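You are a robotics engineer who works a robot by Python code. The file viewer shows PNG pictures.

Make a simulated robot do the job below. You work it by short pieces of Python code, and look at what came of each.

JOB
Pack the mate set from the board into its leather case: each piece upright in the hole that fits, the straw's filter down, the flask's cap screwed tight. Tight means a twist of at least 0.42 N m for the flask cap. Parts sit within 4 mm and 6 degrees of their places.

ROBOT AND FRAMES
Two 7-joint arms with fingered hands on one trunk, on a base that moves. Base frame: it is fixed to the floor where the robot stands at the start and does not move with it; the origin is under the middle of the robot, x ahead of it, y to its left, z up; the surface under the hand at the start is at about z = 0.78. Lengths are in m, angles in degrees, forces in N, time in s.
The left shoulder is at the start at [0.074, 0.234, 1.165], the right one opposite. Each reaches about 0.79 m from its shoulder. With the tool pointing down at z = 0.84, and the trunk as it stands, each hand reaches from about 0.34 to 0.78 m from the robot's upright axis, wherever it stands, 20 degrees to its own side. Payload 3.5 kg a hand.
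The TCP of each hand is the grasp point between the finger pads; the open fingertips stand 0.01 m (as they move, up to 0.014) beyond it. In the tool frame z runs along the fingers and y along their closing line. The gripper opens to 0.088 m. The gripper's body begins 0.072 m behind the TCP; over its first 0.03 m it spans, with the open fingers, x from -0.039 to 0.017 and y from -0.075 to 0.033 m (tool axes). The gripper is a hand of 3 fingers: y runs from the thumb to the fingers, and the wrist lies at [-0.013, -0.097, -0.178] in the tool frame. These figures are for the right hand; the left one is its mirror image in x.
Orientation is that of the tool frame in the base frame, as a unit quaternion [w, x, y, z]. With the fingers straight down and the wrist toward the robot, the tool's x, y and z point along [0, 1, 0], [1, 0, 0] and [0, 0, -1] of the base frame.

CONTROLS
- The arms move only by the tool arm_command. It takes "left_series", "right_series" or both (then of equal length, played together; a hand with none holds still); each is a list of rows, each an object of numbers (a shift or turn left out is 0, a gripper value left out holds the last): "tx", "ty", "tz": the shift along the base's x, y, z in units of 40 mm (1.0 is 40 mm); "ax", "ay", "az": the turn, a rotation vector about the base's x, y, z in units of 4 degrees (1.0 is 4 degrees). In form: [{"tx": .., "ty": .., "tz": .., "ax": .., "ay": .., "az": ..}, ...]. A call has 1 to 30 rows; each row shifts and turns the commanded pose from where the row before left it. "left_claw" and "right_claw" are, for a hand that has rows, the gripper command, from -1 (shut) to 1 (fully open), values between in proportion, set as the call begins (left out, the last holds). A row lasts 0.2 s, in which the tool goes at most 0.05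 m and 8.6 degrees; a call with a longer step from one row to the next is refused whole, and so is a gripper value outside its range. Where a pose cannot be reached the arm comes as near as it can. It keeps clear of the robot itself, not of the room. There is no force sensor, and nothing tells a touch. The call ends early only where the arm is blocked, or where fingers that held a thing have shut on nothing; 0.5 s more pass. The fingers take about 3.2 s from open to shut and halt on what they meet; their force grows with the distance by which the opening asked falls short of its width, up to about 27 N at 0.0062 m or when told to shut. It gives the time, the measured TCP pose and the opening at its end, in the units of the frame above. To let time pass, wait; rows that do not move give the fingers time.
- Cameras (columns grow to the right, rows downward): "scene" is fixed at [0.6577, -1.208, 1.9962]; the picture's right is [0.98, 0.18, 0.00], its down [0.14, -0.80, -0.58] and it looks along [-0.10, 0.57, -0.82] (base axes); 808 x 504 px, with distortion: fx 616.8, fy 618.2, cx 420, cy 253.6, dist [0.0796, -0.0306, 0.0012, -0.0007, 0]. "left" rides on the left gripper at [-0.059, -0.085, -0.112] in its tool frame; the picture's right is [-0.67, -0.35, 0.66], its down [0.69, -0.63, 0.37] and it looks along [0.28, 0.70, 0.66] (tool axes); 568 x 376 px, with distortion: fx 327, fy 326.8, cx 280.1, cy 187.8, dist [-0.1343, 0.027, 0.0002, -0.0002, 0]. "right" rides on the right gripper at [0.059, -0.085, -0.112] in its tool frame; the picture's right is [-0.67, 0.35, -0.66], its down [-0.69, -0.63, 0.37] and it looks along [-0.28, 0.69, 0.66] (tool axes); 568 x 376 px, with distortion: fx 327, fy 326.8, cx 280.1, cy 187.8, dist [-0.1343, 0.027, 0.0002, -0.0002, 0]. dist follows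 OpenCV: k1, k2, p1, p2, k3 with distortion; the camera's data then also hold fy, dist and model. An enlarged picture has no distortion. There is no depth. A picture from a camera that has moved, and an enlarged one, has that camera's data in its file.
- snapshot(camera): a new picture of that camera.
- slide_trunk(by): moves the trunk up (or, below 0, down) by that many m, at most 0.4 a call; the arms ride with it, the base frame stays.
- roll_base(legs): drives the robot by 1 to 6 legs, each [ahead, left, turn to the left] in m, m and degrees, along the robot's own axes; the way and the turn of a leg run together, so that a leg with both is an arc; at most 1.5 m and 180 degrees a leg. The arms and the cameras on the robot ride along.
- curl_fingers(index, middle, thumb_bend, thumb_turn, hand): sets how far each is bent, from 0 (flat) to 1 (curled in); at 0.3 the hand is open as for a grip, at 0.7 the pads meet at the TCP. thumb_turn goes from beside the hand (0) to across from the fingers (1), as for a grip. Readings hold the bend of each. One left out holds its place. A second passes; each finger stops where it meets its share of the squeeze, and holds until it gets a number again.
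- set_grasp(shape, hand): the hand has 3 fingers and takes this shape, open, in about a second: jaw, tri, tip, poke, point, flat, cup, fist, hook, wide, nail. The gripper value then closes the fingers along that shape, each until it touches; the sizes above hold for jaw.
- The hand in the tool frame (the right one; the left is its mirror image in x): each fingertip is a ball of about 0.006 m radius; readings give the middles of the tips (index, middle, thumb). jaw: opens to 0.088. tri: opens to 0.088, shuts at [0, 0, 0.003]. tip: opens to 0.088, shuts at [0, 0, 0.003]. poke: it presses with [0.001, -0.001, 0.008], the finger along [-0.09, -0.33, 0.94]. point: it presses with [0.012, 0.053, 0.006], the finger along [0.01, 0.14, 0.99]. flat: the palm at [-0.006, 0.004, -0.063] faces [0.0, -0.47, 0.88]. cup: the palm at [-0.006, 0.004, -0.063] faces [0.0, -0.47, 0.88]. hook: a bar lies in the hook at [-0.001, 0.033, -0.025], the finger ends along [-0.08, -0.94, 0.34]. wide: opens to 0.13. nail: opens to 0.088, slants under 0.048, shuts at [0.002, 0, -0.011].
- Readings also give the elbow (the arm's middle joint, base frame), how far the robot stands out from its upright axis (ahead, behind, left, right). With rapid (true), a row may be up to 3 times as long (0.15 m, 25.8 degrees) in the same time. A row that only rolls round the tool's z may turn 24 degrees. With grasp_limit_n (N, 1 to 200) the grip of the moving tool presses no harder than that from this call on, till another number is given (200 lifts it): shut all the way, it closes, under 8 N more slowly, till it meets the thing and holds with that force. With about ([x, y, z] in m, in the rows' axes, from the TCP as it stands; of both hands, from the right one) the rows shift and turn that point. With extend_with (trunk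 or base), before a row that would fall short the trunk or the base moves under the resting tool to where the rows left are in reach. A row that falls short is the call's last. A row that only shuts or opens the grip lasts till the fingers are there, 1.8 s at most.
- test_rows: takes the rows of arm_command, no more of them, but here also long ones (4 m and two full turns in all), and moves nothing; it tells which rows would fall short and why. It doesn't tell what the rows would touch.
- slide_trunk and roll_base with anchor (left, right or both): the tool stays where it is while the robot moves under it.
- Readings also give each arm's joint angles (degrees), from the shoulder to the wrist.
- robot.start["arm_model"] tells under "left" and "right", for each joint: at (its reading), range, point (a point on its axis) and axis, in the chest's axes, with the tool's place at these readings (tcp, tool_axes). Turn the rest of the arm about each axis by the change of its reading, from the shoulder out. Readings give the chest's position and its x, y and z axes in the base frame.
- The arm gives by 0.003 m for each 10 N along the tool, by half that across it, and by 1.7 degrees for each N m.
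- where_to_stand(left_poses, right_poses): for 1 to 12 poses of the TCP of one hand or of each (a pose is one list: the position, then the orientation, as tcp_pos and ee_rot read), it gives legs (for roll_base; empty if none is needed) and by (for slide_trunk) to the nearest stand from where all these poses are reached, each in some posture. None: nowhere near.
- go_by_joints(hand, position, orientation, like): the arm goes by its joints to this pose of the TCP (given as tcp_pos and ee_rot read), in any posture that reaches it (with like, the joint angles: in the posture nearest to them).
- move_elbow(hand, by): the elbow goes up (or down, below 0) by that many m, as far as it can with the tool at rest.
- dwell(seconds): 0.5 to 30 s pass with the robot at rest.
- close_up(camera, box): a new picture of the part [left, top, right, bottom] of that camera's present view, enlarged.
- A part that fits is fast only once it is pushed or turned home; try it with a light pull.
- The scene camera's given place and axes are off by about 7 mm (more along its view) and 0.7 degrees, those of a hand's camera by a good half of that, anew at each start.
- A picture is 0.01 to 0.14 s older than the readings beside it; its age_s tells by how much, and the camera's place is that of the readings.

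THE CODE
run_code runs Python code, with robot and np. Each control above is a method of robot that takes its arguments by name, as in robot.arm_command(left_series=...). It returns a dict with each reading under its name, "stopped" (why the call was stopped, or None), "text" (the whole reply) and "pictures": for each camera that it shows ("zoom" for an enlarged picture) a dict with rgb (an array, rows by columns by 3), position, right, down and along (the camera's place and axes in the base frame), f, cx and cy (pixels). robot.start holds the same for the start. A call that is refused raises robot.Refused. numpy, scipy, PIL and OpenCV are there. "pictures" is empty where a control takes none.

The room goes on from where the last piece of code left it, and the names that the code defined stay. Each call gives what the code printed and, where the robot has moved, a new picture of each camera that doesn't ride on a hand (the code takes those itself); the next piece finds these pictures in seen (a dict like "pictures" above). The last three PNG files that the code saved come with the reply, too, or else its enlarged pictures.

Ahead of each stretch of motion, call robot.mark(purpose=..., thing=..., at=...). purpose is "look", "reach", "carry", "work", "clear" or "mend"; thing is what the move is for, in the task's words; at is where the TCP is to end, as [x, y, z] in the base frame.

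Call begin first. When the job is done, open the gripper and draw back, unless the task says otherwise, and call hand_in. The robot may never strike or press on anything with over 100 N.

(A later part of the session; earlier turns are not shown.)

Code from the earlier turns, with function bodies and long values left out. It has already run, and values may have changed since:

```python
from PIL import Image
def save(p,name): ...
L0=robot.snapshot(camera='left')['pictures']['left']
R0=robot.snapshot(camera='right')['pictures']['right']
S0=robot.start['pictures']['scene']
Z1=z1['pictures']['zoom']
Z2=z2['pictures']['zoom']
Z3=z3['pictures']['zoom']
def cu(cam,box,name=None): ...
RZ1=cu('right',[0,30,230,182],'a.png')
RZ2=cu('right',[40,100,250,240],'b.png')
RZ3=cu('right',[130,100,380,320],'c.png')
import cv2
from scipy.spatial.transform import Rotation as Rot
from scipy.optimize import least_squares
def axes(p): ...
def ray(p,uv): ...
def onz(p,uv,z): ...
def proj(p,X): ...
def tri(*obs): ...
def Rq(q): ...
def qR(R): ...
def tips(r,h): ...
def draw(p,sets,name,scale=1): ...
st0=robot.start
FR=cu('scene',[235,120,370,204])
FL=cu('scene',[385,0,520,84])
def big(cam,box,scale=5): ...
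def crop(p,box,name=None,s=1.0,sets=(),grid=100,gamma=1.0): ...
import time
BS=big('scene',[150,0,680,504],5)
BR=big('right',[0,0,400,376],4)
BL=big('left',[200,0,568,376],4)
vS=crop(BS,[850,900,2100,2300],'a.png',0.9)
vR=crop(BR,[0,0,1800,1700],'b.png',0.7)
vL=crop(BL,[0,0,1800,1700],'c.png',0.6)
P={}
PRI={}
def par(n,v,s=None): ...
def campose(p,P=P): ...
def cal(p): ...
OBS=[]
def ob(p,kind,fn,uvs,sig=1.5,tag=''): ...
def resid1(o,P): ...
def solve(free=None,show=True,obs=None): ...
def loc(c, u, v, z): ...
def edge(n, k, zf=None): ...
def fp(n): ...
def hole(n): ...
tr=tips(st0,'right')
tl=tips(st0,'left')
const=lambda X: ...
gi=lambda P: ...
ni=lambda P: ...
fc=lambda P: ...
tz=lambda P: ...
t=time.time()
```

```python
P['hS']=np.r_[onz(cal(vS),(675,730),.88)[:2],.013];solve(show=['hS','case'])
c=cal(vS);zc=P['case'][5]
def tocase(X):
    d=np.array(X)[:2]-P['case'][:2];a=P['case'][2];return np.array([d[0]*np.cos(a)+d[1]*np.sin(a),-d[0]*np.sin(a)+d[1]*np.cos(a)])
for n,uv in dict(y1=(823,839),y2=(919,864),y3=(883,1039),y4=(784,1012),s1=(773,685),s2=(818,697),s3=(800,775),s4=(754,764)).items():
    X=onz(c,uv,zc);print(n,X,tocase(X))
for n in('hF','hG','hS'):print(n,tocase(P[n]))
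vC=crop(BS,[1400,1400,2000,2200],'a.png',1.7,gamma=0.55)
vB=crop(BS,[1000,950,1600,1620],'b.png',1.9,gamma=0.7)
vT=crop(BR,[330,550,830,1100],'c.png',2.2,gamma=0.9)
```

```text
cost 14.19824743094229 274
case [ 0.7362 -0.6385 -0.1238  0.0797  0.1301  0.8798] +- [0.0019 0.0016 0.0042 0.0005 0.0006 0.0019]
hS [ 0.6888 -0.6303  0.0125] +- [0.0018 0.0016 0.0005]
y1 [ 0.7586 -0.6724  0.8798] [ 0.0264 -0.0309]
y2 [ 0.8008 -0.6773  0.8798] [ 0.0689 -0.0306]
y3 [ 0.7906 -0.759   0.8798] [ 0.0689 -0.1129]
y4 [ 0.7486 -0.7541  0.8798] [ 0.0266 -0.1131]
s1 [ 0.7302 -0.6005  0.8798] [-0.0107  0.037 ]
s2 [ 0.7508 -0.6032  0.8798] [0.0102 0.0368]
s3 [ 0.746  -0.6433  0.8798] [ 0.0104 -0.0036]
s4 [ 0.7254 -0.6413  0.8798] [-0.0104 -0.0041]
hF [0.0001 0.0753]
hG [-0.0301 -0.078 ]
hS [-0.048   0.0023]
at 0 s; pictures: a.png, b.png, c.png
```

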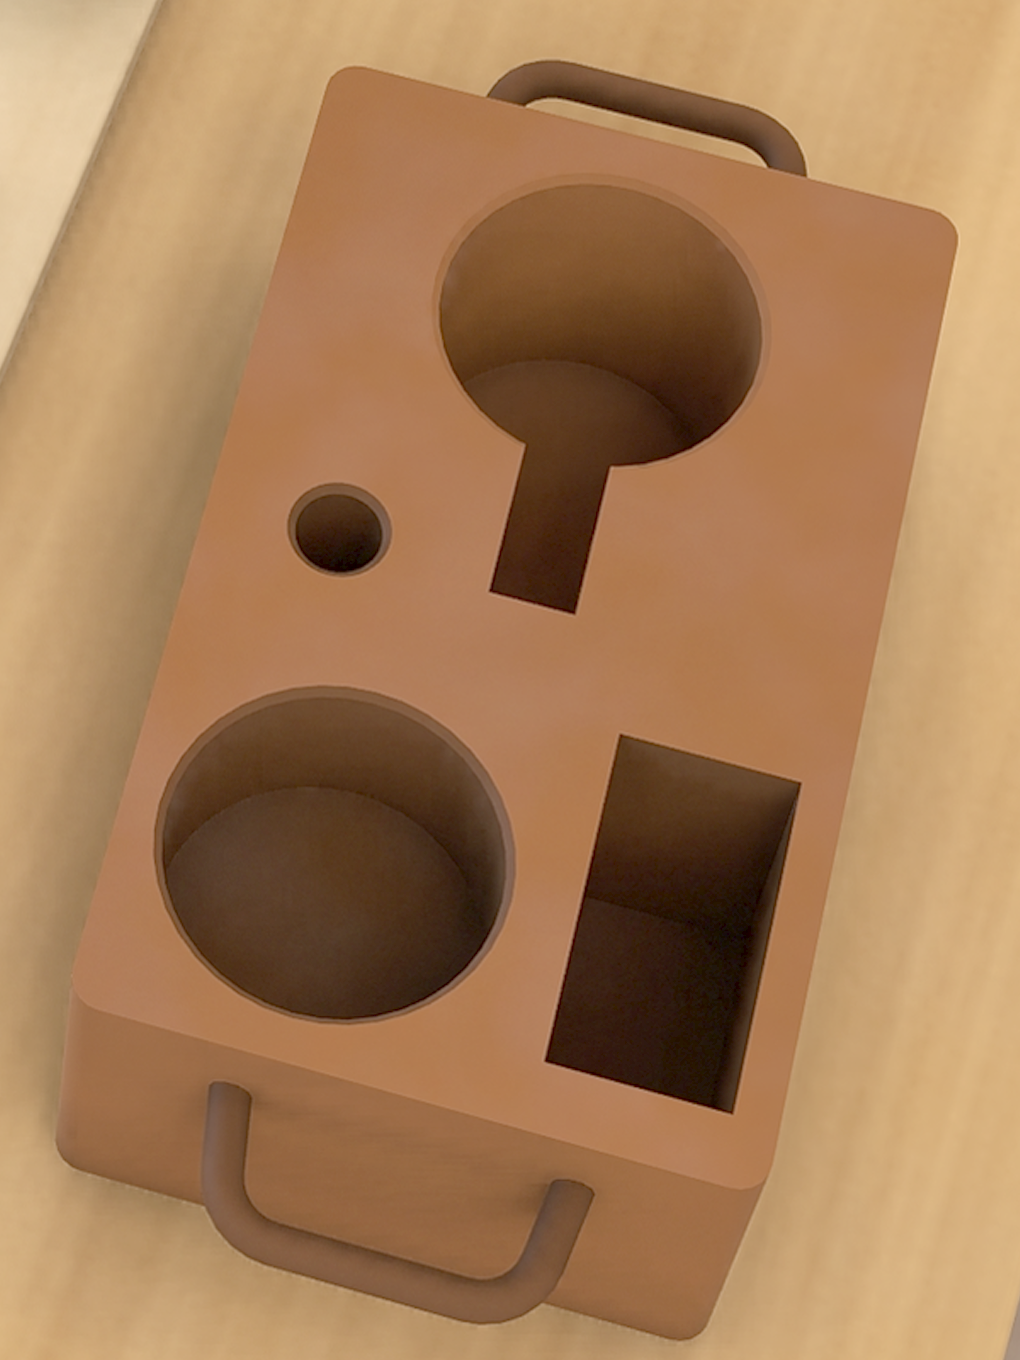

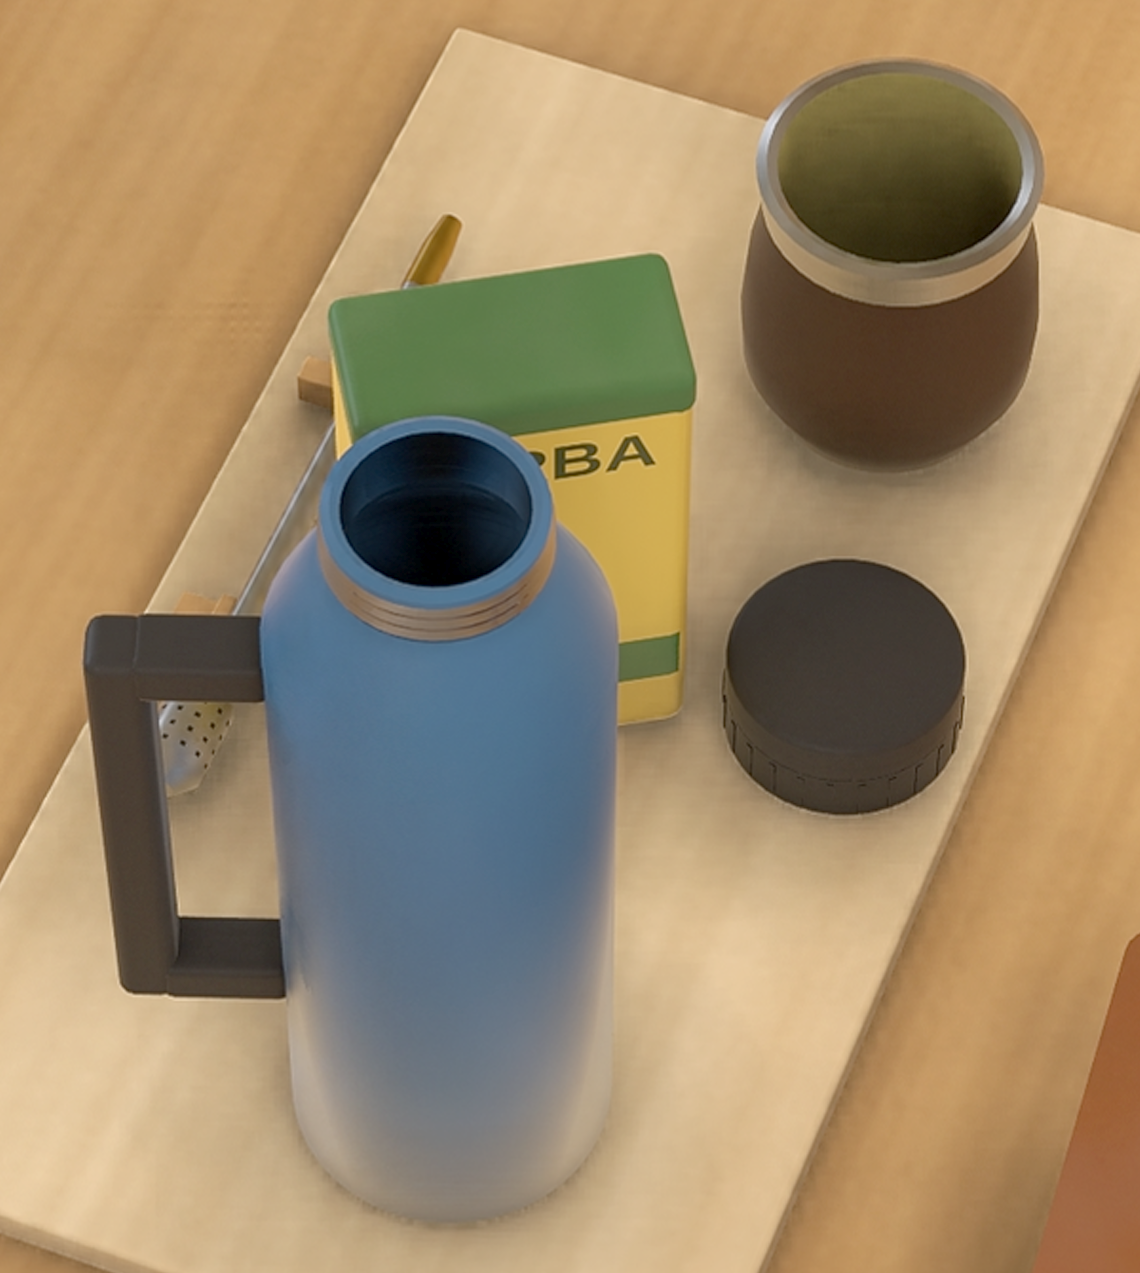

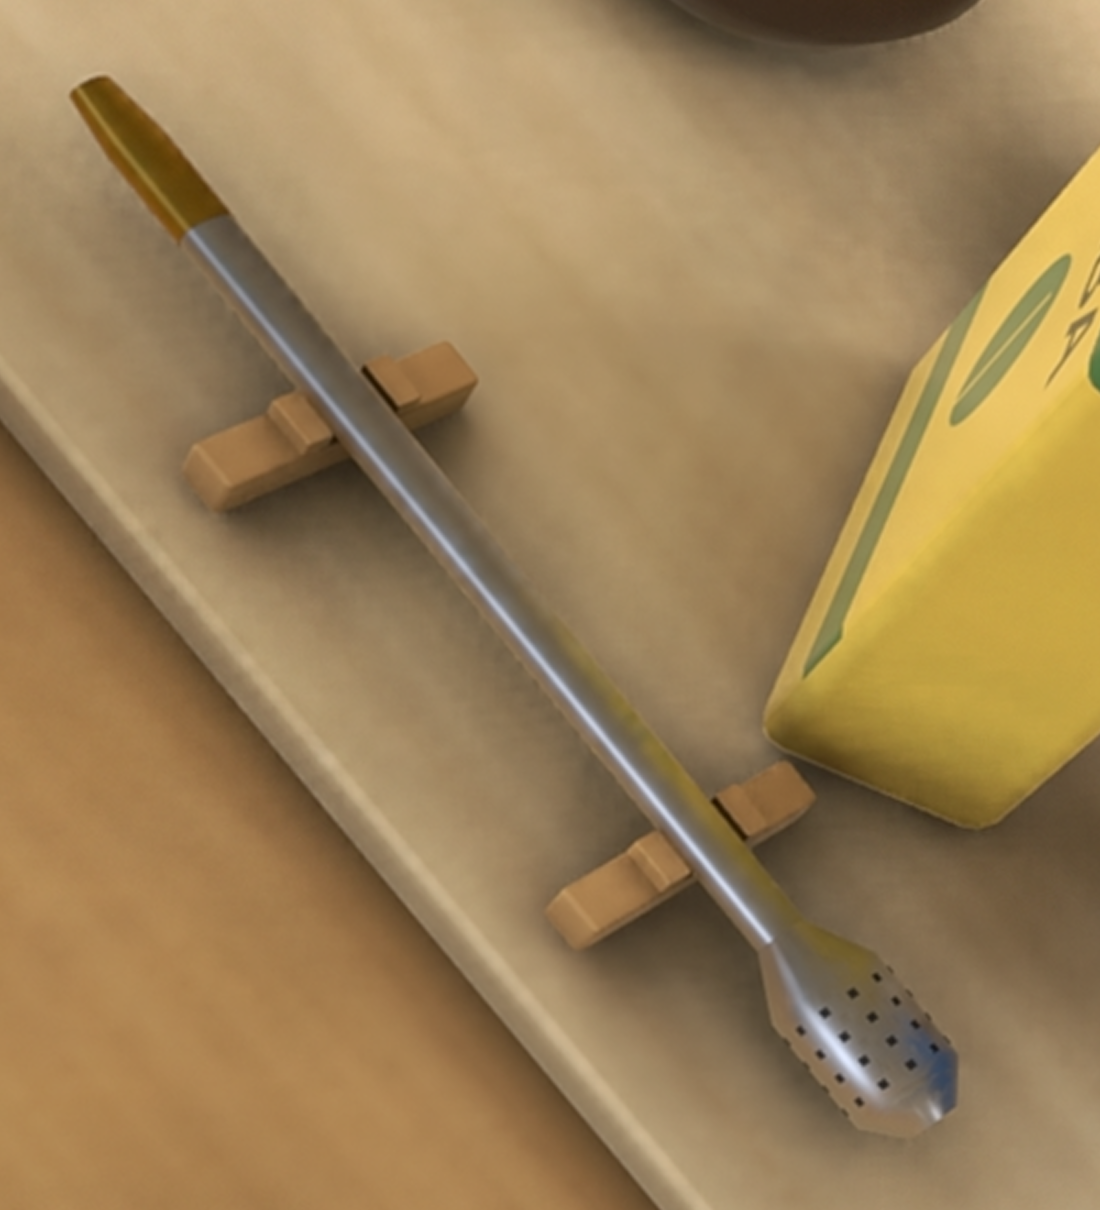

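```python
par('chamf',[.002],[.001]);par('dF',[.085]);par('dG',[.05]);par('dY',[.085]);par('hY',[.0477,-.072,.0212,.0412]);par('slot',[.0104,-.004])
def hin(n,dep=None): return lambda P:[P[n][0],P[n][1],P['case'][5]-(P['chamf'][0] if dep is None else P[dep][0]),P[n][2]-P['chamf'][0]]
def ycor(a,b,dep=0): return lambda P:loc(P['case'],P['hY'][0]+a*P['hY'][2],P['hY'][1]+b*P['hY'][3],P['case'][5]-dep*P['dY'][0])
def scor(a): return lambda P:loc(P['case'],a*P['slot'][0],P['slot'][1],P['case'][5])
ob(vC,'circ',hin('hF'),[(440,312),(588,184),(762,338)],2,'hFi');ob(vC,'circ',hin('hG'),[(163,842),(325,698),(506,865)],2,'hGi');ob(vC,'circ',hin('hS'),[(295,532),(338,493),(383,534)],2,'hSi')
ob(vC,'circ',hole('hS'),[(288,528),(338,483),(391,531),(341,577)],2,'hS');ob(vC,'circ',hole('hG'),[(154,840),(325,685),(516,865),(345,1024)],2,'hG')
ob(vC,'circ',hin('hF','dF'),[(550,359),(466,385),(660,400)],3);ob(vC,'circ',hin('hG','dG'),[(305,786),(172,860),(440,845)],3)
for a,b,uv in[(-1,1,(620,734)),(1,1,(801,783)),(1,-1,(733,1114)),(-1,-1,(545,1061))]: ob(vC,'pt',ycor(a,b),uv,2,'yc')
ob(vC,'pt',ycor(1,1,1),(752,937),5,'ycb');ob(vC,'pt',scor(-1),(489,591),2,'s');ob(vC,'pt',scor(1),(575,614),2,'s')
ob(vB,'circ',lambda P:[*P['cap'][:2],P['board'][5],P['cap'][3]],[(842,814),(780,797),(905,797)],3,'capb');del PRI['cap']
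par('gourd_R',[.038]);ob(vB,'cyl',lambda P:[*P['gourd'][:2],P['gourd_R'][0]],[(742,310),(1039,318)],3,'gR')
par('neck_h',[.016]);ob(vB,'circ',lambda P:[*P['neck'][:2],P['neck'][2]-P['neck_h'][0],P['neck'][3]+.0005],[(437,641)],3)
par('handle',[np.pi+.15,.076,.008,.98,.87])
def hp(r,s,top): return lambda P:loc([*P['neck'][:2],P['handle'][0]],P['handle'][1] if r is None else r,s*P['handle'][2],P['handle'][3 if top else 4])
def ln(a,b): return lambda P:[a(P),b(P)]
ob(vB,'line',ln(hp(0.03,-1,1),hp(None,-1,1)),[(98,615),(258,617)],3,'h1');ob(vB,'line',ln(hp(0.03,1,0),hp(None,1,0)),[(132,994),(285,998)],3,'h2')
ob(vB,'line',ln(hp(None,1,0),hp(None,1,1)),[(84,670),(119,980)],3,'h3');ob(vB,'line',ln(hp(0.03,1,1),hp(None,1,1)),[(100,668),(258,671)],5,'h4')
ob(vR,'line',ln(hp(None,1,0),hp(None,1,1)),[(706,810),(874,735)],2,'h5');ob(vR,'line',ln(hp(0.03,1,1),hp(None,1,1)),[(880,730),(900,668)],2,'h6');ob(vR,'line',ln(hp(0.03,-1,0),hp(None,-1,0)),[(685,793),(712,738)],2,'h7')
solve()
c=cal(vT);z=0.806
q=lambda uv:onz(c,uv,z)
a,b=q((88,84)),q((938,1120));print('straw',a,b,np.linalg.norm(a-b),np.degrees(np.arctan2(*(a-b)[:2])))
u=(b-a)/np.linalg.norm(b-a)
for n,uv in dict(gold=(205,228),rest1=(350,405),rest2=(703,828),neck=(783,935)).items():print(n,(q(uv)-a)@u)
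def dl(uv):
    o,d=ray(c,uv);n=np.cross(d,u);return (a-o)@n/np.linalg.norm(n)
print('dia',dl((180,243))-dl((229,213)),dl((758,948))-dl((805,920)),'filter',dl((810,1075))-dl((920,1005)))
```

```text
cost 19.16807829190159 352
scene [ 0.0036  0.0036 -0.0041  0.0028  0.019   0.0078] +- [0.0035 0.003  0.0043 0.0024 0.0024 0.0025]
right [ 0.0048 -0.0002  0.0037  0.0067 -0.0015  0.0021] +- [0.0008 0.0007 0.0015 0.0028 0.0033 0.0025]
left [-0.0047  0.0009  0.001  -0.0024  0.0015  0.0015] +- [0.0011 0.001  0.0024 0.0048 0.0048 0.0033]
table [ 0.641  -0.2047 -0.2073  0.3385  0.6852  0.7815] +- [0.0014 0.0025 0.003  0.0013 0.0028 0.0022]
board [ 0.5246 -0.3967 -0.2086  0.104   0.1888  0.7929] +- [0.0012 0.0011 0.0034 0.0006 0.0008 0.0018]
case [ 0.7356 -0.6382 -0.1246  0.0796  0.1299  0.8801] +- [0.0018 0.0015 0.0038 0.0005 0.0006 0.0019]
yerba [ 0.513  -0.3998  0.3458  0.0403  0.0194  0.9324] +- [0.001  0.0009 0.0118 0.0005 0.0005 0.0013]
gourd [ 0.5918 -0.2938  0.8841  0.0349] +- [0.0011 0.0012 0.0015 0.0004]
gourd_ri [0.0301] +- [0.0004]
neck [ 0.5193 -0.5179  1.0267  0.0239] +- [0.0011 0.0008 0.001  0.0004]
neck_ri [0.0197] +- [0.0004]
flask_r [0.0378] +- [0.0004]
cap [ 0.5951 -0.3957  0.8177  0.0292] +- [0.0013 0.0015 0.0025 0.0006]
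hF [ 0.7452 -0.5632  0.0413] +- [0.0017 0.0015 0.0003]
hG [ 0.6962 -0.7116  0.0412] +- [0.0019 0.0016 0.0002]
hS [ 0.6883 -0.6301  0.0124] +- [0.0017 0.0015 0.0002]
stip [ 0.4741 -0.2687  0.8083] +- [0.0013 0.0018 0.0027]
send [ 0.4381 -0.4532  0.8038] +- [0.0019 0.002  0.0037]
chamf [0.002] +- [0.0002]
dF [0.0914] +- [0.0015]
dG [0.0515] +- [0.0016]
dY [0.0882] +- [0.0033]
hY [ 0.0479 -0.0719  0.0213  0.0411] +- [0.0004 0.0006 0.0002 0.0003]
slot [ 0.0103 -0.0036] +- [0.0003 0.0006]
gourd_R [0.0376] +- [0.0006]
neck_h [0.0121] +- [0.0014]
handle [3.286  0.0752 0.0065 0.9776 0.8446] +- [0.0086 0.0006 0.0005 0.0013 0.0019]
straw [ 0.4756 -0.2678  0.806 ] [ 0.4367 -0.4546  0.806 ] 0.19082848784401946 11.760311579193225
gold 0.0251648424529251
rest1 0.05669817864338972
rest2 0.13510855940445796
neck 0.1548308881714911
dia -0.007624988836547949 -0.007537385026690376 filter -0.01813040573628401
at 0 s; pictures: none, as the robot has not moved
```

```python
v=crop(BS,[0,0,1300,2400],None,0.55)
g=[[x,y,0] for x in np.arange(-.3,.31,.1) for y in np.arange(-.3,.31,.1)]
g2=[[x,y,0.78] for x in np.arange(-.2,.31,.1) for y in np.arange(-.2,.21,.1)]
draw(cal(v),[g,g2],'a.png')
RD=np.array([[0,1,0],[1,0,0],[0,0,-1.]]).T
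def Rz(a):return Rot.from_euler('z',a,degrees=True).as_matrix()
def Ry(a):return Rot.from_euler('y',a,degrees=True).as_matrix()
def Rx(a):return Rot.from_euler('x',a,degrees=True).as_matrix()
def pose(p,R): return [float(x) for x in p]+qR(R)
for nm,ps in dict(Y=[pose([.774,-.7155,.99],Rz(-7)@RD),pose([.774,-.7155,.91],Rz(-7)@RD)],F=[pose([.745,-.563,1.13],Rz(-7)@RD)],far=[pose([.85,-.23,.95],RD)],far2=[pose([.95,-.23,.95],RD)],far3=[pose([.80,-.23,.95],RD)]).items():
    print(nm,robot.where_to_stand(right_poses=ps)['text'])
for x in(.78,.82,.86,.9,.95):
    d=(np.array([x,-.23,.95])-st0['right_tcp_pos'])/.04
    print(x,robot.test_rows(right_series=[dict(tx=d[0],ty=d[1],tz=d[2])])['text'])
```

```text
Y legs: [[1.2, -0.675, 0.0], [0.0, 0.0, -30.0]]
by: 0.0
F legs: [[0.0, -0.225, 0.0], [0.0, 0.0, 60.0]]
by: 0.1
far legs: [[0.0, -0.15, 0.0], [0.0, 0.0, 60.0]]
by: -0.1
far2 legs: [[1.2, -0.45, 0.0], [0.0, 0.0, -90.0]]
by: 0.0
far3 legs: [[0.0, -0.075, 0.0], [0.0, 0.0, 60.0]]
by: -0.1
0.78 right hand would fall short: row 1 (row 1: the arm is stretched; short by 0.021 m and 0.0 degrees; the last pose is in reach with the trunk moved by -0.05 m; with extend_with the robot looks for a place from which the rows are in reach)
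right fingertips at the last pose, as now bent (base frame): [[0.826, -0.224, 0.95], [0.827, -0.238, 0.949], [0.727, -0.229, 0.951]]
0.82 right hand would fall short: row 1 (row 1: the arm is stretched; short by 0.067 m and 0.0 degrees; the last pose is in reach with the trunk moved by -0.2 m; with extend_with the robot looks for a place from which the rows are in reach)
right fingertips at the last pose, as now bent (base frame): [[0.866, -0.224, 0.95], [0.867, -0.238, 0.949], [0.767, -0.229, 0.951]]
0.86 right hand would fall short: row 1 (row 1: the arm is stretched; short by 0.112 m and 0.0 degrees; no clear posture reaches the last pose from here; it does with the base 0.1 m ahead and 0.0 to the left and the trunk moved by -0.15; with extend_with the robot looks for a place from which the rows are in reach)
right fingertips at the last pose, as now bent (base frame): [[0.906, -0.224, 0.95], [0.907, -0.238, 0.949], [0.807, -0.229, 0.951]]
0.9 right hand would fall short: row 1 (row 1: the arm is stretched; short by 0.157 m and 0.0 degrees; no clear posture reaches the last pose from here; it does with the base 0.2 m ahead and 0.0 to the left; with extend_with the robot looks for a place from which the rows are in reach)
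right fingertips at the last pose, as now bent (base frame): [[0.946, -0.224, 0.95], [0.947, -0.238, 0.949], [0.847, -0.229, 0.951]]
0.95 right hand would fall short: row 1 (row 1: the arm is stretched; short by 0.212 m and 0.0 degrees; no clear posture reaches the last pose from here; it does with the base 0.2 m ahead and 0.0 to the left and the trunk moved by -0.15; with extend_with the robot looks for a place from which the rows are in reach)
right fingertips at the last pose, as now bent (base frame): [[0.996, -0.224, 0.95], [0.997, -0.238, 0.949], [0.897, -0.229, 0.951]]
at 0 s; pictures: scene, a.png
```

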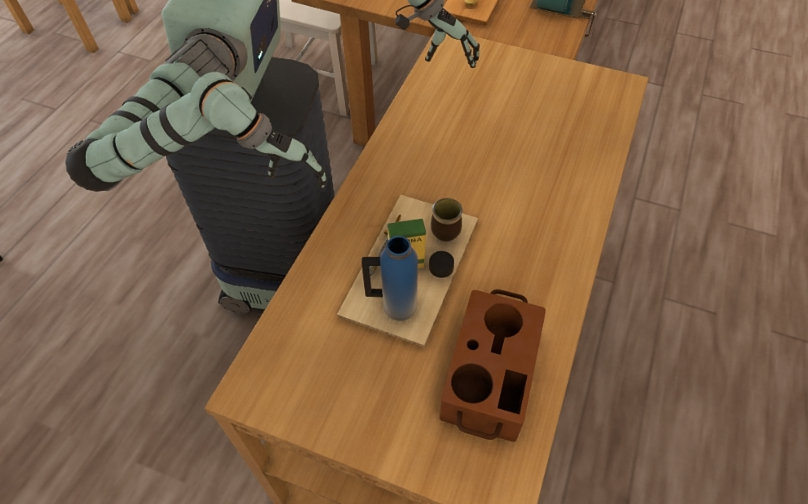

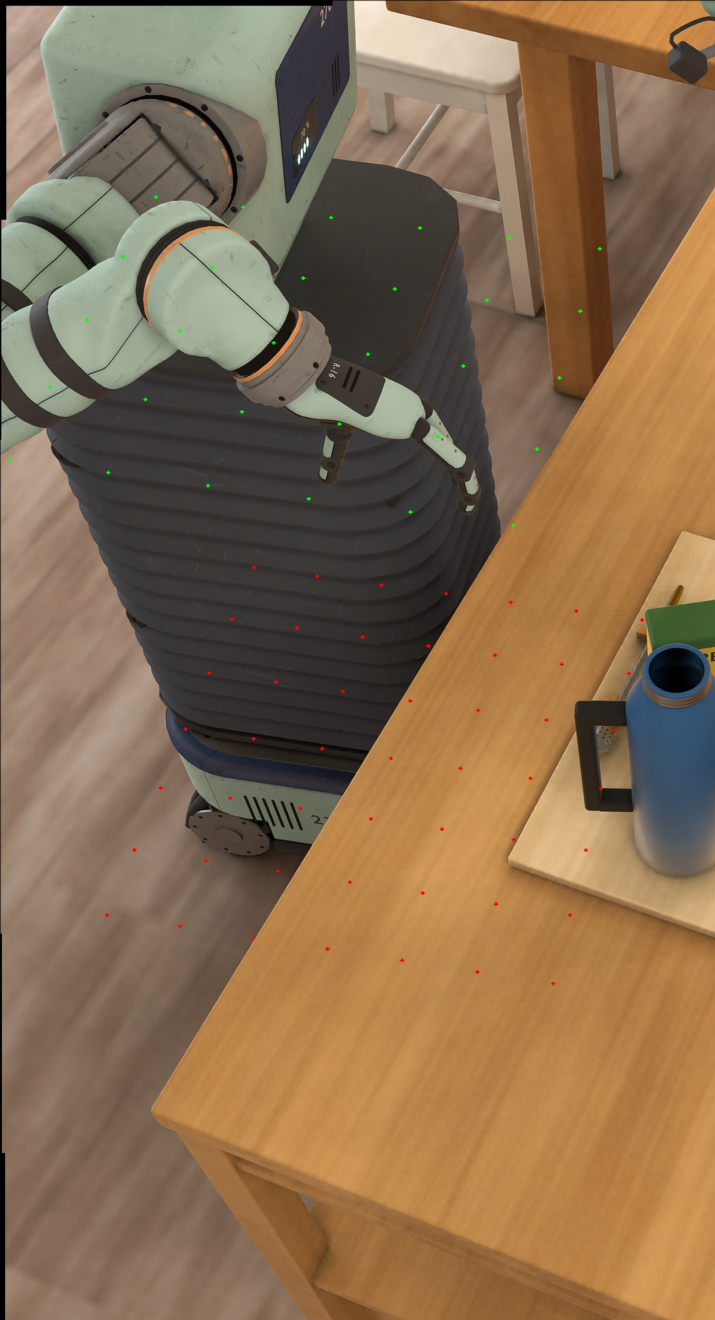

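```python
ty=P['table'][2];N=np.array([np.cos(ty),np.sin(ty),0]);T=np.array([-np.sin(ty),np.cos(ty),0])
def rows_between(ps):
    out=[]
    for (p0,R0_),(p1,R1) in zip(ps[:-1],ps[1:]):
        d=(np.array(p1)-p0)/.04;a=Rot.from_matrix(R1@R0_.T).as_rotvec(degrees=True)/4
        out.append(dict(tx=float(d[0]),ty=float(d[1]),tz=float(d[2]),ax=float(a[0]),ay=float(a[1]),az=float(a[2])))
    return out
def D(y):return Rz(y)@RD
def Hh(y):return Rz(y-90)@Rx(90)@RD   # tool x up, tool z at yaw y
def virt(n,t,h,seq):
    o=n*N+t*T;Rb=Rz(h+np.degrees(ty))
    ps=[(np.array(st0['right_tcp_pos']),Rq(st0['right_ee_rot']))]+[(Rb.T@(np.array(p)-o),Rb.T@R) for p,R in seq]
    return robot.test_rows(right_series=rows_between(ps))
seq1=[([.519,-.518,1.07],D(-30)),([.519,-.518,1.02],D(-30)),([.53,-.518,1.13],D(-30)),([.745,-.563,1.13],D(45)),([.745,-.563,1.015],D(45)),([.745,-.563,1.06],D(45)),
([.513,-.4,.98],D(110)),([.513,-.4,.915],D(110)),([.513,-.4,1.02],D(110)),([.62,-.65,1.03],D(40)),([.774,-.7155,1.02],D(-7)),([.774,-.7155,.91],D(-7)),([.774,-.7155,1.02],D(-7)),
([.592,-.294,.96],D(40)),([.592,-.294,.87],D(40)),([.592,-.294,.98],D(40)),([.696,-.712,.99],D(40)),([.696,-.712,.9],D(40))]
seq2=[([.696,-.712,.99],D(40)),([.467,-.304,.88],D(-12)),([.467,-.304,.808],D(-12)),([.467,-.304,.9],D(-12)),([.688,-.63,1.06],Hh(25)),([.688,-.63,.94],Hh(25)),([.63,-.66,.97],Hh(25)),([.595,-.396,.9],D(60)),([.595,-.396,.81],D(60)),([.595,-.396,1.06],D(60)),([.745,-.563,1.06],D(60)),([.745,-.563,1.02],D(60)),([.745,-.563,1.02],D(0)),([.745,-.563,1.02],D(-60)),([.745,-.563,1.02],D(-80)),([.745,-.563,1.02],D(-100)),([.745,-.563,1.02],D(-120))]
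for cand in[(0.01,-.33,55),(0.02,-.36,65)]:
    for s in(seq1,seq2):
        r=virt(*cand,s);print(cand,r['text'])
print({k:v for k,v in r.items() if k not in('pictures','text')})
AM=st0['arm_model']['right']
def fk(q,chest_p,chest_ax):
    R=np.eye(3);t=np.zeros(3);pts=[]
    for i in range(7):
        p=np.array(AM['point'][i]);a=np.array(AM['axis'][i]);a=a/np.linalg.norm(a);pts.append(R@p+t)
        Ri=cv2.Rodrigues(a*np.radians(q[i]-AM['at'][i]))[0];t=R@(p-Ri@p)+t;R=R@Ri
    C=np.array(chest_ax).T
    return C@(R@AM['tcp']+t)+chest_p,C@R@np.array(AM['tool_axes']).T,np.array(pts)@C.T+chest_p
print(fk(AM['at'],st0['chest position'],st0['chest axes']))
```

```text
(0.01, -0.33, 55) every row is in reach
right fingertips at the last pose, as now bent (base frame): [[0.332, -0.795, 0.9], [0.333, -0.809, 0.899], [0.233, -0.794, 0.901]]
(0.01, -0.33, 55) right hand would fall short: row 9, 11, 12, 13, 14, 15, 16, 17 (row 9: joint 1, 2 at its end (1 is at the shoulder); short by 0.005 m and 0.0 degrees; no clear posture reaches the last pose from here; it does with the base 0.071 m ahead and -0.071 to the left; it does with the tool turned by [-14.0, -26.0, 0.0] degrees about the base axes; with extend_with the robot looks for a place from which the rows are in reach)
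right fingertips at the last pose, as now bent (base frame): [[0.375, -0.741, 1.02], [0.37, -0.728, 1.019], [0.469, -0.707, 1.021]]
(0.02, -0.36, 65) every row is in reach
right fingertips at the last pose, as now bent (base frame): [[0.212, -0.819, 0.9], [0.21, -0.833, 0.899], [0.114, -0.802, 0.901]]
(0.02, -0.36, 65) right hand would fall short: row 14, 15, 16, 17 (row 14: joint 2, 7 at its end (1 is at the shoulder); short by 0.001 m and 41.0 degrees; no clear posture reaches the last pose from here; it does with the base 0.0 m ahead and -0.1 to the left; it does with the tool turned by [-19.0, -24.0, 0.0] degrees about the base axes; with extend_with the robot looks for a place from which the rows are in reach)
right fingertips at the last pose, as now bent (base frame): [[0.264, -0.774, 1.02], [0.261, -0.76, 1.019], [0.361, -0.757, 1.021]]
{'stopped': None, 'right hand would fall short': 'row 14, 15, 16, 17 (row 14: joint 2, 7 at its end (1 is at the shoulder); short by 0.001 m and 41.0 degrees; no clear posture reaches the last pose from here; it does with the base 0.0 m ahead and -0.1 to the left; it does with the tool turned by [-19.0, -24.0, 0.0] degrees about the base axes; with extend_with the robot looks for a place from which the rows are in reach)', 'right fingertips at the last pose, as now bent (base frame)': [[0.264, -0.774, 1.02], [0.261, -0.76, 1.019], [0.361, -0.757, 1.021]]}
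(array([ 0.3122, -0.4606,  1.1267]), array([[-0.0008,  1.    ,  0.0009],
       [ 1.    ,  0.0008, -0.0005],
       [-0.0004,  0.0009, -1.    ]]), array([[ 0.0515, -0.1715,  1.1447],
       [ 0.0389, -0.2373,  1.1516],
       [ 0.0114, -0.3234,  1.151 ],
       [-0.0294, -0.5317,  1.1655],
       [ 0.0524, -0.5314,  1.2156],
       [ 0.2152, -0.4732,  1.3045],
       [ 0.2483, -0.4732,  1.2605]]))
at 0 s; pictures: scene
```

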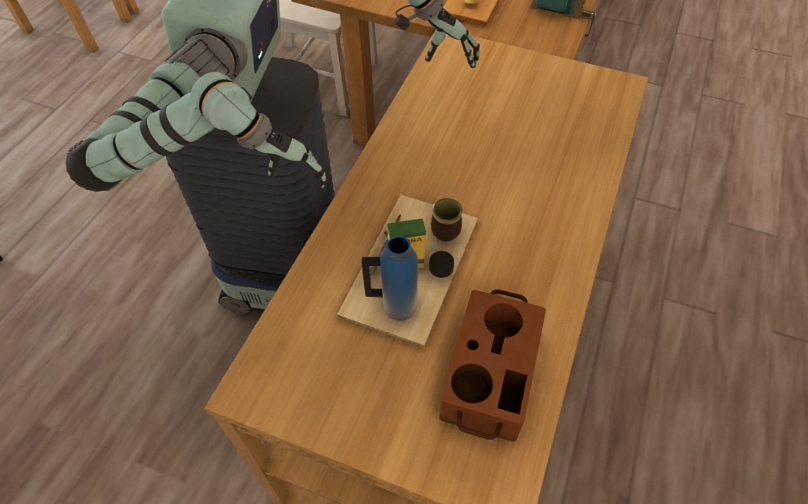

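```python
LO,HI=np.array(AM['range']).T
def chest_at(n,t,h):
    Rb=Rz(h+np.degrees(ty));return Rb@st0['chest position']+n*N+t*T,np.array(st0['chest axes'])@Rb.T
def ik(q,p,R,ch,it=12,w=0.0):
    q=np.array(q,float)
    def err(q):
        a,b,_=fk(q,*ch);return np.r_[p-a,0.2*Rot.from_matrix(R@b.T).as_rotvec()]
    for k in range(it):
        e=err(q)
        if np.linalg.norm(e)<2e-4 and k>0:break
        J=np.array([(e-err(q+np.eye(7)[i]*.01))/.01 for i in range(7)]).T
        Ji=J.T@np.linalg.inv(J@J.T+1e-8*np.eye(6));dq=Ji@e
        if k==0: dq+=(np.eye(7)-Ji@J)@(-w*((q-(LO+HI)/2)/((HI-LO)/2))**3)
        q=np.clip(q+dq*min(1,10/np.abs(dq).max()),LO+2,HI-2)
    return q,np.linalg.norm(err(q))
def sim(q,seq,ch,w=6,pr=True):
    p0,R0_,_=fk(q,*ch)
    for p,R in seq:
        rv=Rot.from_matrix(R@R0_.T).as_rotvec();n=int(max(np.linalg.norm(p-p0)/.03,np.linalg.norm(rv)/.12))+1;worst=0
        for s in np.linspace(0,1,n+1)[1:]:
            q,e=ik(q,p0+(p-p0)*s,Rot.from_rotvec(rv*s).as_matrix()@R0_,ch,w=w);worst=max(worst,e)
        p0,R0_=np.array(p),R
        if pr:print(np.round(p,2),np.round(q),round(worst,4),'elb',np.round(fk(q,*ch)[2][3],2))
    return q
q=sim(AM['at'],seq1+seq2,chest_at(.02,-.36,62))
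```

```text
[ 0.52 -0.52  1.07] [ -64.   79.   83.  132.  114. -127.  138.] 0.0001 elb [ 0.3  -0.74  1.2 ]
[ 0.52 -0.52  1.02] [ -59.   78.   69.  134.  103. -121.  138.] 0.0 elb [ 0.3  -0.74  1.18]
[ 0.53 -0.52  1.13] [ -64.   84.   94.  124.  128. -139.  141.] 0.0 elb [ 0.32 -0.72  1.22]
[ 0.74 -0.56  1.13] [  19.   97.   22.   39.  126. -105.   -6.] 0.0002 elb [ 0.42 -0.62  1.2 ]
[ 0.74 -0.56  1.01] [  3.  82.  36.  52. 114. -94.  -9.] 0.0001 elb [ 0.41 -0.64  1.12]
[ 0.74 -0.56  1.06] [   6.   87.   36.   49.  118. -100.   -6.] 0.0 elb [ 0.41 -0.64  1.14]
[ 0.51 -0.4   0.98] [ -10.   69.   38.  106.  143. -112.  -16.] 0.0002 elb [ 0.37 -0.67  1.05]
[ 0.51 -0.4   0.92] [ -10.   61.   32.  105.  134. -109.  -23.] 0.0 elb [ 0.35 -0.67  1.02]
[ 0.51 -0.4   1.02] [ -14.   76.   42.  105.  149. -110.  -16.] 0.0 elb [ 0.37 -0.68  1.09]
[ 0.62 -0.65  1.03] [ -32.   64.   73.   85.  119. -105.    6.] 0.0 elb [ 0.3  -0.73  1.08]
[ 0.77 -0.72  1.02] [ -3.  85.  42.  39.  86. -81.  22.] 0.0001 elb [ 0.4  -0.65  1.14]
[ 0.77 -0.72  0.91] [  0.  74.  37.  39.  78. -68.  16.] 0.0 elb [ 0.4  -0.65  1.08]
[ 0.77 -0.72  1.02] [ -1.  84.  44.  39.  83. -82.  22.] 0.0 elb [ 0.4  -0.65  1.13]
[ 0.59 -0.29  0.96] [  8.  76.   9. 112.  85. -85.  58.] 0.0001 elb [ 0.41 -0.62  1.08]
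[ 0.59 -0.29  0.87] [  6.  66.   2. 109.  71. -77.  52.] 0.0 elb [ 0.39 -0.62  1.02]
[ 0.59 -0.29  0.98] [  9.  80.  10. 112.  89. -85.  59.] 0.0 elb [ 0.42 -0.63  1.1 ]
[ 0.7  -0.71  0.99] [ -14.   75.   64.   45.  111. -104.  -20.] 0.0001 elb [ 0.37 -0.69  1.1 ]
[ 0.7  -0.71  0.9 ] [ -8.  67.  60.  43. 103. -96. -30.] 0.0 elb [ 0.37 -0.67  1.05]
[ 0.7  -0.71  0.99] [ -12.   75.   66.   45.  109. -105.  -19.] 0.0 elb [ 0.37 -0.68  1.09]
[ 0.47 -0.3   0.88] [  19.   67.  -22.  135.   93. -150.  169.] 0.0002 elb [ 0.42 -0.58  1.02]
[ 0.47 -0.3   0.81] [  13.   60.  -27.  128.   68. -134.  155.] 0.0 elb [ 0.39 -0.58  0.98]
[ 0.47 -0.3   0.9 ] [  24.   73.  -24.  137.   98. -147.  170.] 0.0058 elb [ 0.43 -0.58  1.06]
[ 0.69 -0.63  1.06] [-12.  29.  61. 113.  15. -46. 132.] 0.0049 elb [ 0.24 -0.64  0.91]
[ 0.69 -0.63  0.94] [ -6.  16.  60. 101.   3. -22. 118.] 0.0 elb [ 0.21 -0.58  0.87]
[ 0.63 -0.66  0.97] [-17.  13.  62. 113.  13. -26. 118.] 0.0 elb [ 0.15 -0.62  0.88]
[ 0.6 -0.4  0.9] [-64. 102.  41. 101. -72.  26. 154.] 0.1244 elb [ 0.38 -0.66  1.22]
[ 0.6  -0.4   0.81] [-64. 119.  30.  95.  48.  10.  50.] 0.1298 elb [ 0.42 -0.59  1.24]
[ 0.6  -0.4   1.06] [  5. 145. -44. 104.  12.  38.  93.] 0.0213 elb [ 0.33 -0.56  1.38]
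[ 0.74 -0.56  1.06] [ 26. 100. -19.  32. -79.  96.  87.] 0.0011 elb [ 0.43 -0.61  1.2 ]
[ 0.74 -0.56  1.02] [ 15.  98. -15.  36. -71.  89.  89.] 0.0 elb [ 0.42 -0.62  1.18]
[ 0.74 -0.56  1.02] [ -39.   95.   43.   72. -117.   67.  170.] 0.0801 elb [ 0.38 -0.67  1.2 ]
[ 0.74 -0.56  1.02] [   5.   80.   29.   80. -162.  124.  170.] 0.2303 elb [ 0.41 -0.64  1.1 ]
[ 0.74 -0.56  1.02] [  10.   84.   22.   76. -162.  134.  170.] 0.2848 elb [ 0.42 -0.63  1.12]
[ 0.74 -0.56  1.02] [  19.   88.   11.   68. -162.  145.  170.] 0.3281 elb [ 0.43 -0.61  1.14]
[ 0.74 -0.56  1.02] [  30.   91.   -1.   58. -162.  156.  170.] 0.3665 elb [ 0.44 -0.59  1.16]
at 0 s; pictures: none, as the robot has not moved
```

```python
seqA=[([.519,-.518,1.07],D(-5)),([.519,-.518,1.02],D(-5)),([.53,-.518,1.13],D(0)),([.745,-.563,1.13],D(70)),([.745,-.563,1.015],D(70)),([.745,-.563,1.06],D(70)),
([.513,-.4,.98],D(110)),([.513,-.4,.915],D(110)),([.513,-.4,1.02],D(110)),([.62,-.65,1.03],D(40)),([.774,-.7155,1.02],D(-7)),([.774,-.7155,.91],D(-7)),([.774,-.7155,1.0],D(-7)),
([.467,-.304,.86],D(-12)),([.467,-.304,.808],D(-12)),([.467,-.304,.85],D(-12)),([.688,-.63,1.06],Hh(60)),([.688,-.63,.94],Hh(60)),([.66,-.68,.97],Hh(60)),([.56,-.55,.98],D(50)),
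([.592,-.294,.93],D(50)),([.592,-.294,.87],D(50)),([.592,-.294,.95],D(50)),([.696,-.712,.99],D(45)),([.696,-.712,.9],D(45)),([.696,-.712,.99],D(45))]
seqB=[([.595,-.396,.88],D(80)),([.595,-.396,.81],D(80)),([.595,-.396,1.0],D(80)),([.745,-.563,1.06],D(80))]+[([.745,-.563,1.02],D(a)) for a in(110,100,90,80,40,0,-30,-50,-60,-70,-80,-90)]
for cand in[(0.02,-.36,60),(0.02,-.42,60),(0.02,-.36,50)]:
    print(cand,virt(*cand,seqA)['text'].split('\n')[0]);print(cand,virt(*cand,seqA[-3:]+seqB)['text'].split('\n')[0])
q=sim(AM['at'],seqA+seqB,chest_at(.02,-.40,60))
```

```text
Traceback (most recent call last):
  File "code13", line 8, in <module>
    print(cand,virt(*cand,seqA)['text'].split('\n')[0]);print(cand,virt(*cand,seqA[-3:]+seqB)['text'].split('\n')[0])
               ~~~~^^^^^^^^^^^^
  File "code11", line 14, in virt
    return robot.test_rows(right_series=rows_between(ps))
           ~~~~~~~~~~~~~~~^^^^^^^^^^^^^^^^^^^^^^^^^^^^^^^
Refused: row 24 goes too far
at 0 s; pictures: scene
```

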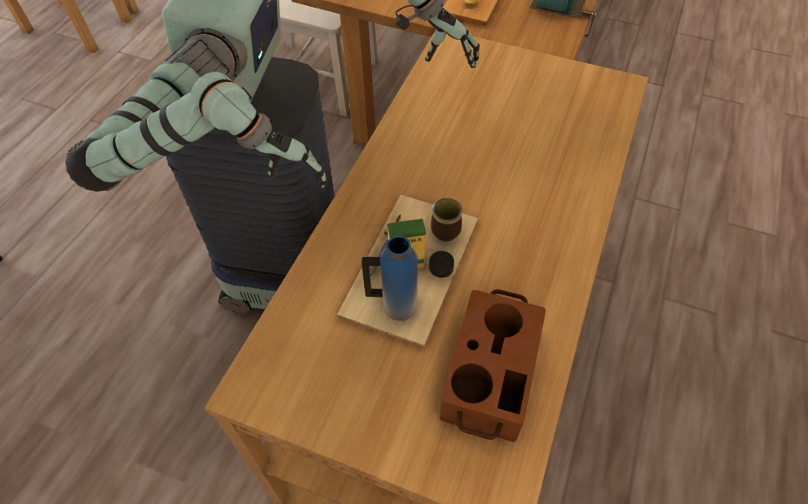

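```python
for cand in[(0.02,-.36,60),(0.02,-.42,60),(0.02,-.36,50)]:
    for s in(seqA[:16],seqA[12:],seqA[-3:]+seqB): print(cand,virt(*cand,s)['text'].split('\n')[0][:200])
q=sim(AM['at'],seqA+seqB,chest_at(.02,-.40,60))
```

```text
(0.02, -0.36, 60) right hand would fall short: row 4, 5, 6 (row 4: the arm is stretched; short by 0.02 m and 6.0 degrees; another posture of the arm reaches the last pose; with extend_with the robot looks for a place f
(0.02, -0.36, 60) every row is in reach
(0.02, -0.36, 60) right hand would fall short: row 7, 8, 9, 10, 11, 12 (row 7: the arm is stretched; short by 0.022 m and 0.0 degrees; another posture of the arm reaches the last pose; with extend_with the robot looks 
(0.02, -0.42, 60) right hand would fall short: row 4, 5 (row 4: the arm is stretched; short by 0.008 m and 2.0 degrees; another posture of the arm reaches the last pose; with extend_with the robot looks for a place fro
(0.02, -0.42, 60) every row is in reach
(0.02, -0.42, 60) right hand would fall short: row 7, 8, 9, 10, 11 (row 7: the arm is stretched; short by 0.018 m and 0.0 degrees; another posture of the arm reaches the last pose; with extend_with the robot looks for 
(0.02, -0.36, 50) right hand would fall short: row 4, 5, 6 (row 4: the arm is stretched; short by 0.017 m and 5.0 degrees; another posture of the arm reaches the last pose; with extend_with the robot looks for a place 
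(0.02, -0.36, 50) every row is in reach
(0.02, -0.36, 50) right hand would fall short: row 7, 8, 9, 10, 11, 12 (row 7: the arm is stretched; short by 0.034 m and 0.0 degrees; another posture of the arm reaches the last pose; with extend_with the robot looks 
[ 0.52 -0.52  1.07] [ -51.   82.   75.  131.  106. -112.  108.] 0.0 elb [ 0.31 -0.78  1.18]
[ 0.52 -0.52  1.02] [ -47.   79.   62.  133.   95. -106.  108.] 0.0 elb [ 0.3  -0.78  1.16]
[ 0.53 -0.52  1.13] [ -45.   85.   81.  123.  117. -122.  102.] 0.0 elb [ 0.32 -0.76  1.18]
[ 0.74 -0.56  1.13] [  91.   85.  -23.    4.  115. -123.  -35.] 0.0148 elb [ 0.44 -0.56  1.25]
[ 0.74 -0.56  1.01] [  73.   80.  -14.    4.  116. -110.  -50.] 0.0353 elb [ 0.45 -0.56  1.2 ]
[ 0.74 -0.56  1.06] [  68.   84.   -9.   10.  119. -116.  -38.] 0.0013 elb [ 0.45 -0.58  1.2 ]
[ 0.51 -0.4   0.98] [  21.  145.   89.    4.   67.  -71. -170.] 1.3138 elb [ 0.24 -0.64  1.4 ]
[ 0.51 -0.4   0.92] [ 132.  145.  143.    4.  120.  -71. -170.] 1.1793 elb [ 0.25 -0.78  1.12]
[ 0.51 -0.4   1.02] [ 168.  145.  111.    4.   77.  -69. -170.] 0.8885 elb [ 0.32 -0.72  1.06]
[ 0.62 -0.65  1.03] [ 168.  145.  143.    4.  162. -162.  -39.] 0.8523 elb [ 0.33 -0.71  1.06]
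[ 0.77 -0.72  1.02] [168. 107. 145.  44. 140. -49.  16.] 0.614 elb [ 0.39 -0.68  1.25]
[ 0.77 -0.72  0.91] [168. 119. 145.  44. 123. -41.  18.] 0.19 elb [ 0.38 -0.7   1.19]
[ 0.77 -0.72  1.  ] [168. 110. 145.  44. 135. -47.  17.] 0.178 elb [ 0.38 -0.68  1.23]
[ 0.47 -0.3   0.86] [121. -21. 145. 126. 121.  34. 135.] 0.0649 elb [ 0.16 -0.19  1.19]
[ 0.47 -0.3   0.81] [112. -21. 145. 121. 132.  31. 132.] 0.06 elb [ 0.18 -0.19  1.15]
[ 0.47 -0.3   0.85] [119. -21. 145. 125. 123.  33. 134.] 0.0567 elb [ 0.17 -0.19  1.18]
[ 0.69 -0.63  1.06] [ 92.  62. 136.  94. 116. 132. 100.] 0.012 elb [ 0.46 -0.49  1.19]
[ 0.69 -0.63  0.94] [ 64.  49. 145.  82. 145. 128. 110.] 0.0087 elb [ 0.44 -0.49  1.05]
[ 0.66 -0.68  0.97] [ 58.  52. 143.  84. 141. 139. 111.] 0.0 elb [ 0.44 -0.51  1.04]
[ 0.56 -0.55  0.98] [ 12.  40.  65. 112. 162. 162.  81.] 0.0007 elb [ 0.33 -0.63  0.93]
[ 0.59 -0.29  0.93] [ 44.  11.  46. 105. 135. 137.  95.] 0.0 elb [ 0.32 -0.39  0.92]
[ 0.59 -0.29  0.87] [ 44.   2.  54. 102. 138. 123.  94.] 0.0 elb [ 0.29 -0.37  0.91]
[ 0.59 -0.29  0.95] [ 47.  10.  47. 105. 127. 143.  88.] 0.0 elb [ 0.33 -0.38  0.93]
[ 0.7  -0.71  0.99] [ 38.  66.  89.  50. 136. 139.  54.] 0.0001 elb [ 0.43 -0.62  1.07]
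[ 0.7  -0.71  0.9 ] [ 39.  59. 101.  47. 134. 124.  53.] 0.0 elb [ 0.43 -0.6   1.04]
[ 0.7  -0.71  0.99] [ 43.  66.  93.  50. 127. 139.  49.] 0.0 elb [ 0.44 -0.6   1.08]
[ 0.6  -0.4   0.88] [ 35.  21.  57.  94. 141. 159.  46.] 0.0048 elb [ 0.34 -0.47  0.91]
[ 0.6  -0.4   0.81] [ 39.  13.  68.  88. 140. 144.  43.] 0.0 elb [ 0.32 -0.43  0.91]
[ 0.6 -0.4  1. ] [ 33.  43.  42.  96. 162. 162.  68.] 0.0101 elb [ 0.4  -0.54  0.97]
[ 0.74 -0.56  1.06] [ 74.  79.  51.   7. 151. 127.  45.] 0.0182 elb [ 0.45 -0.58  1.21]
[ 0.74 -0.56  1.02] [ 76.  75.  69.   7. 126. 136.  14.] 0.0613 elb [ 0.45 -0.57  1.19]
[ 0.74 -0.56  1.02] [ 75.  74.  78.   9. 118. 134.  20.] 0.0566 elb [ 0.45 -0.57  1.19]
[ 0.74 -0.56  1.02] [ 74.  75.  85.   9. 116. 128.  32.] 0.0362 elb [ 0.45 -0.58  1.18]
[ 0.74 -0.56  1.02] [ 73.  76.  89.   9. 116. 123.  43.] 0.0205 elb [ 0.45 -0.58  1.18]
[ 0.74 -0.56  1.02] [168. 145.  80.   4. -15. 162. 119.] 0.6378 elb [ 0.3  -0.73  1.06]
[ 0.74 -0.56  1.02] [ 144.  115. -145.   75. -113.   59. -159.] 0.8446 elb [ 0.38 -0.69  1.23]
[ 0.74 -0.56  1.02] [ 121.  106. -132.   76. -125.   74. -125.] 0.0001 elb [ 0.4  -0.65  1.25]
[ 0.74 -0.56  1.02] [ 114.   99. -127.   69. -127.   87. -114.] 0.0 elb [ 0.42 -0.62  1.26]
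[ 0.74 -0.56  1.02] [ 110.   95. -124.   64. -126.   94. -110.] 0.0 elb [ 0.43 -0.6   1.25]
[ 0.74 -0.56  1.02] [ 106.   91. -123.   58. -125.  100. -108.] 0.0 elb [ 0.44 -0.58  1.25]
[ 0.74 -0.56  1.02] [ 103.   86. -122.   49. -124.  107. -107.] 0.0 elb [ 0.45 -0.56  1.24]
[ 0.74 -0.56  1.02] [  99.   80. -122.   37. -121.  113. -108.] 0.0 elb [ 0.45 -0.53  1.23]
at 0 s; pictures: scene
```

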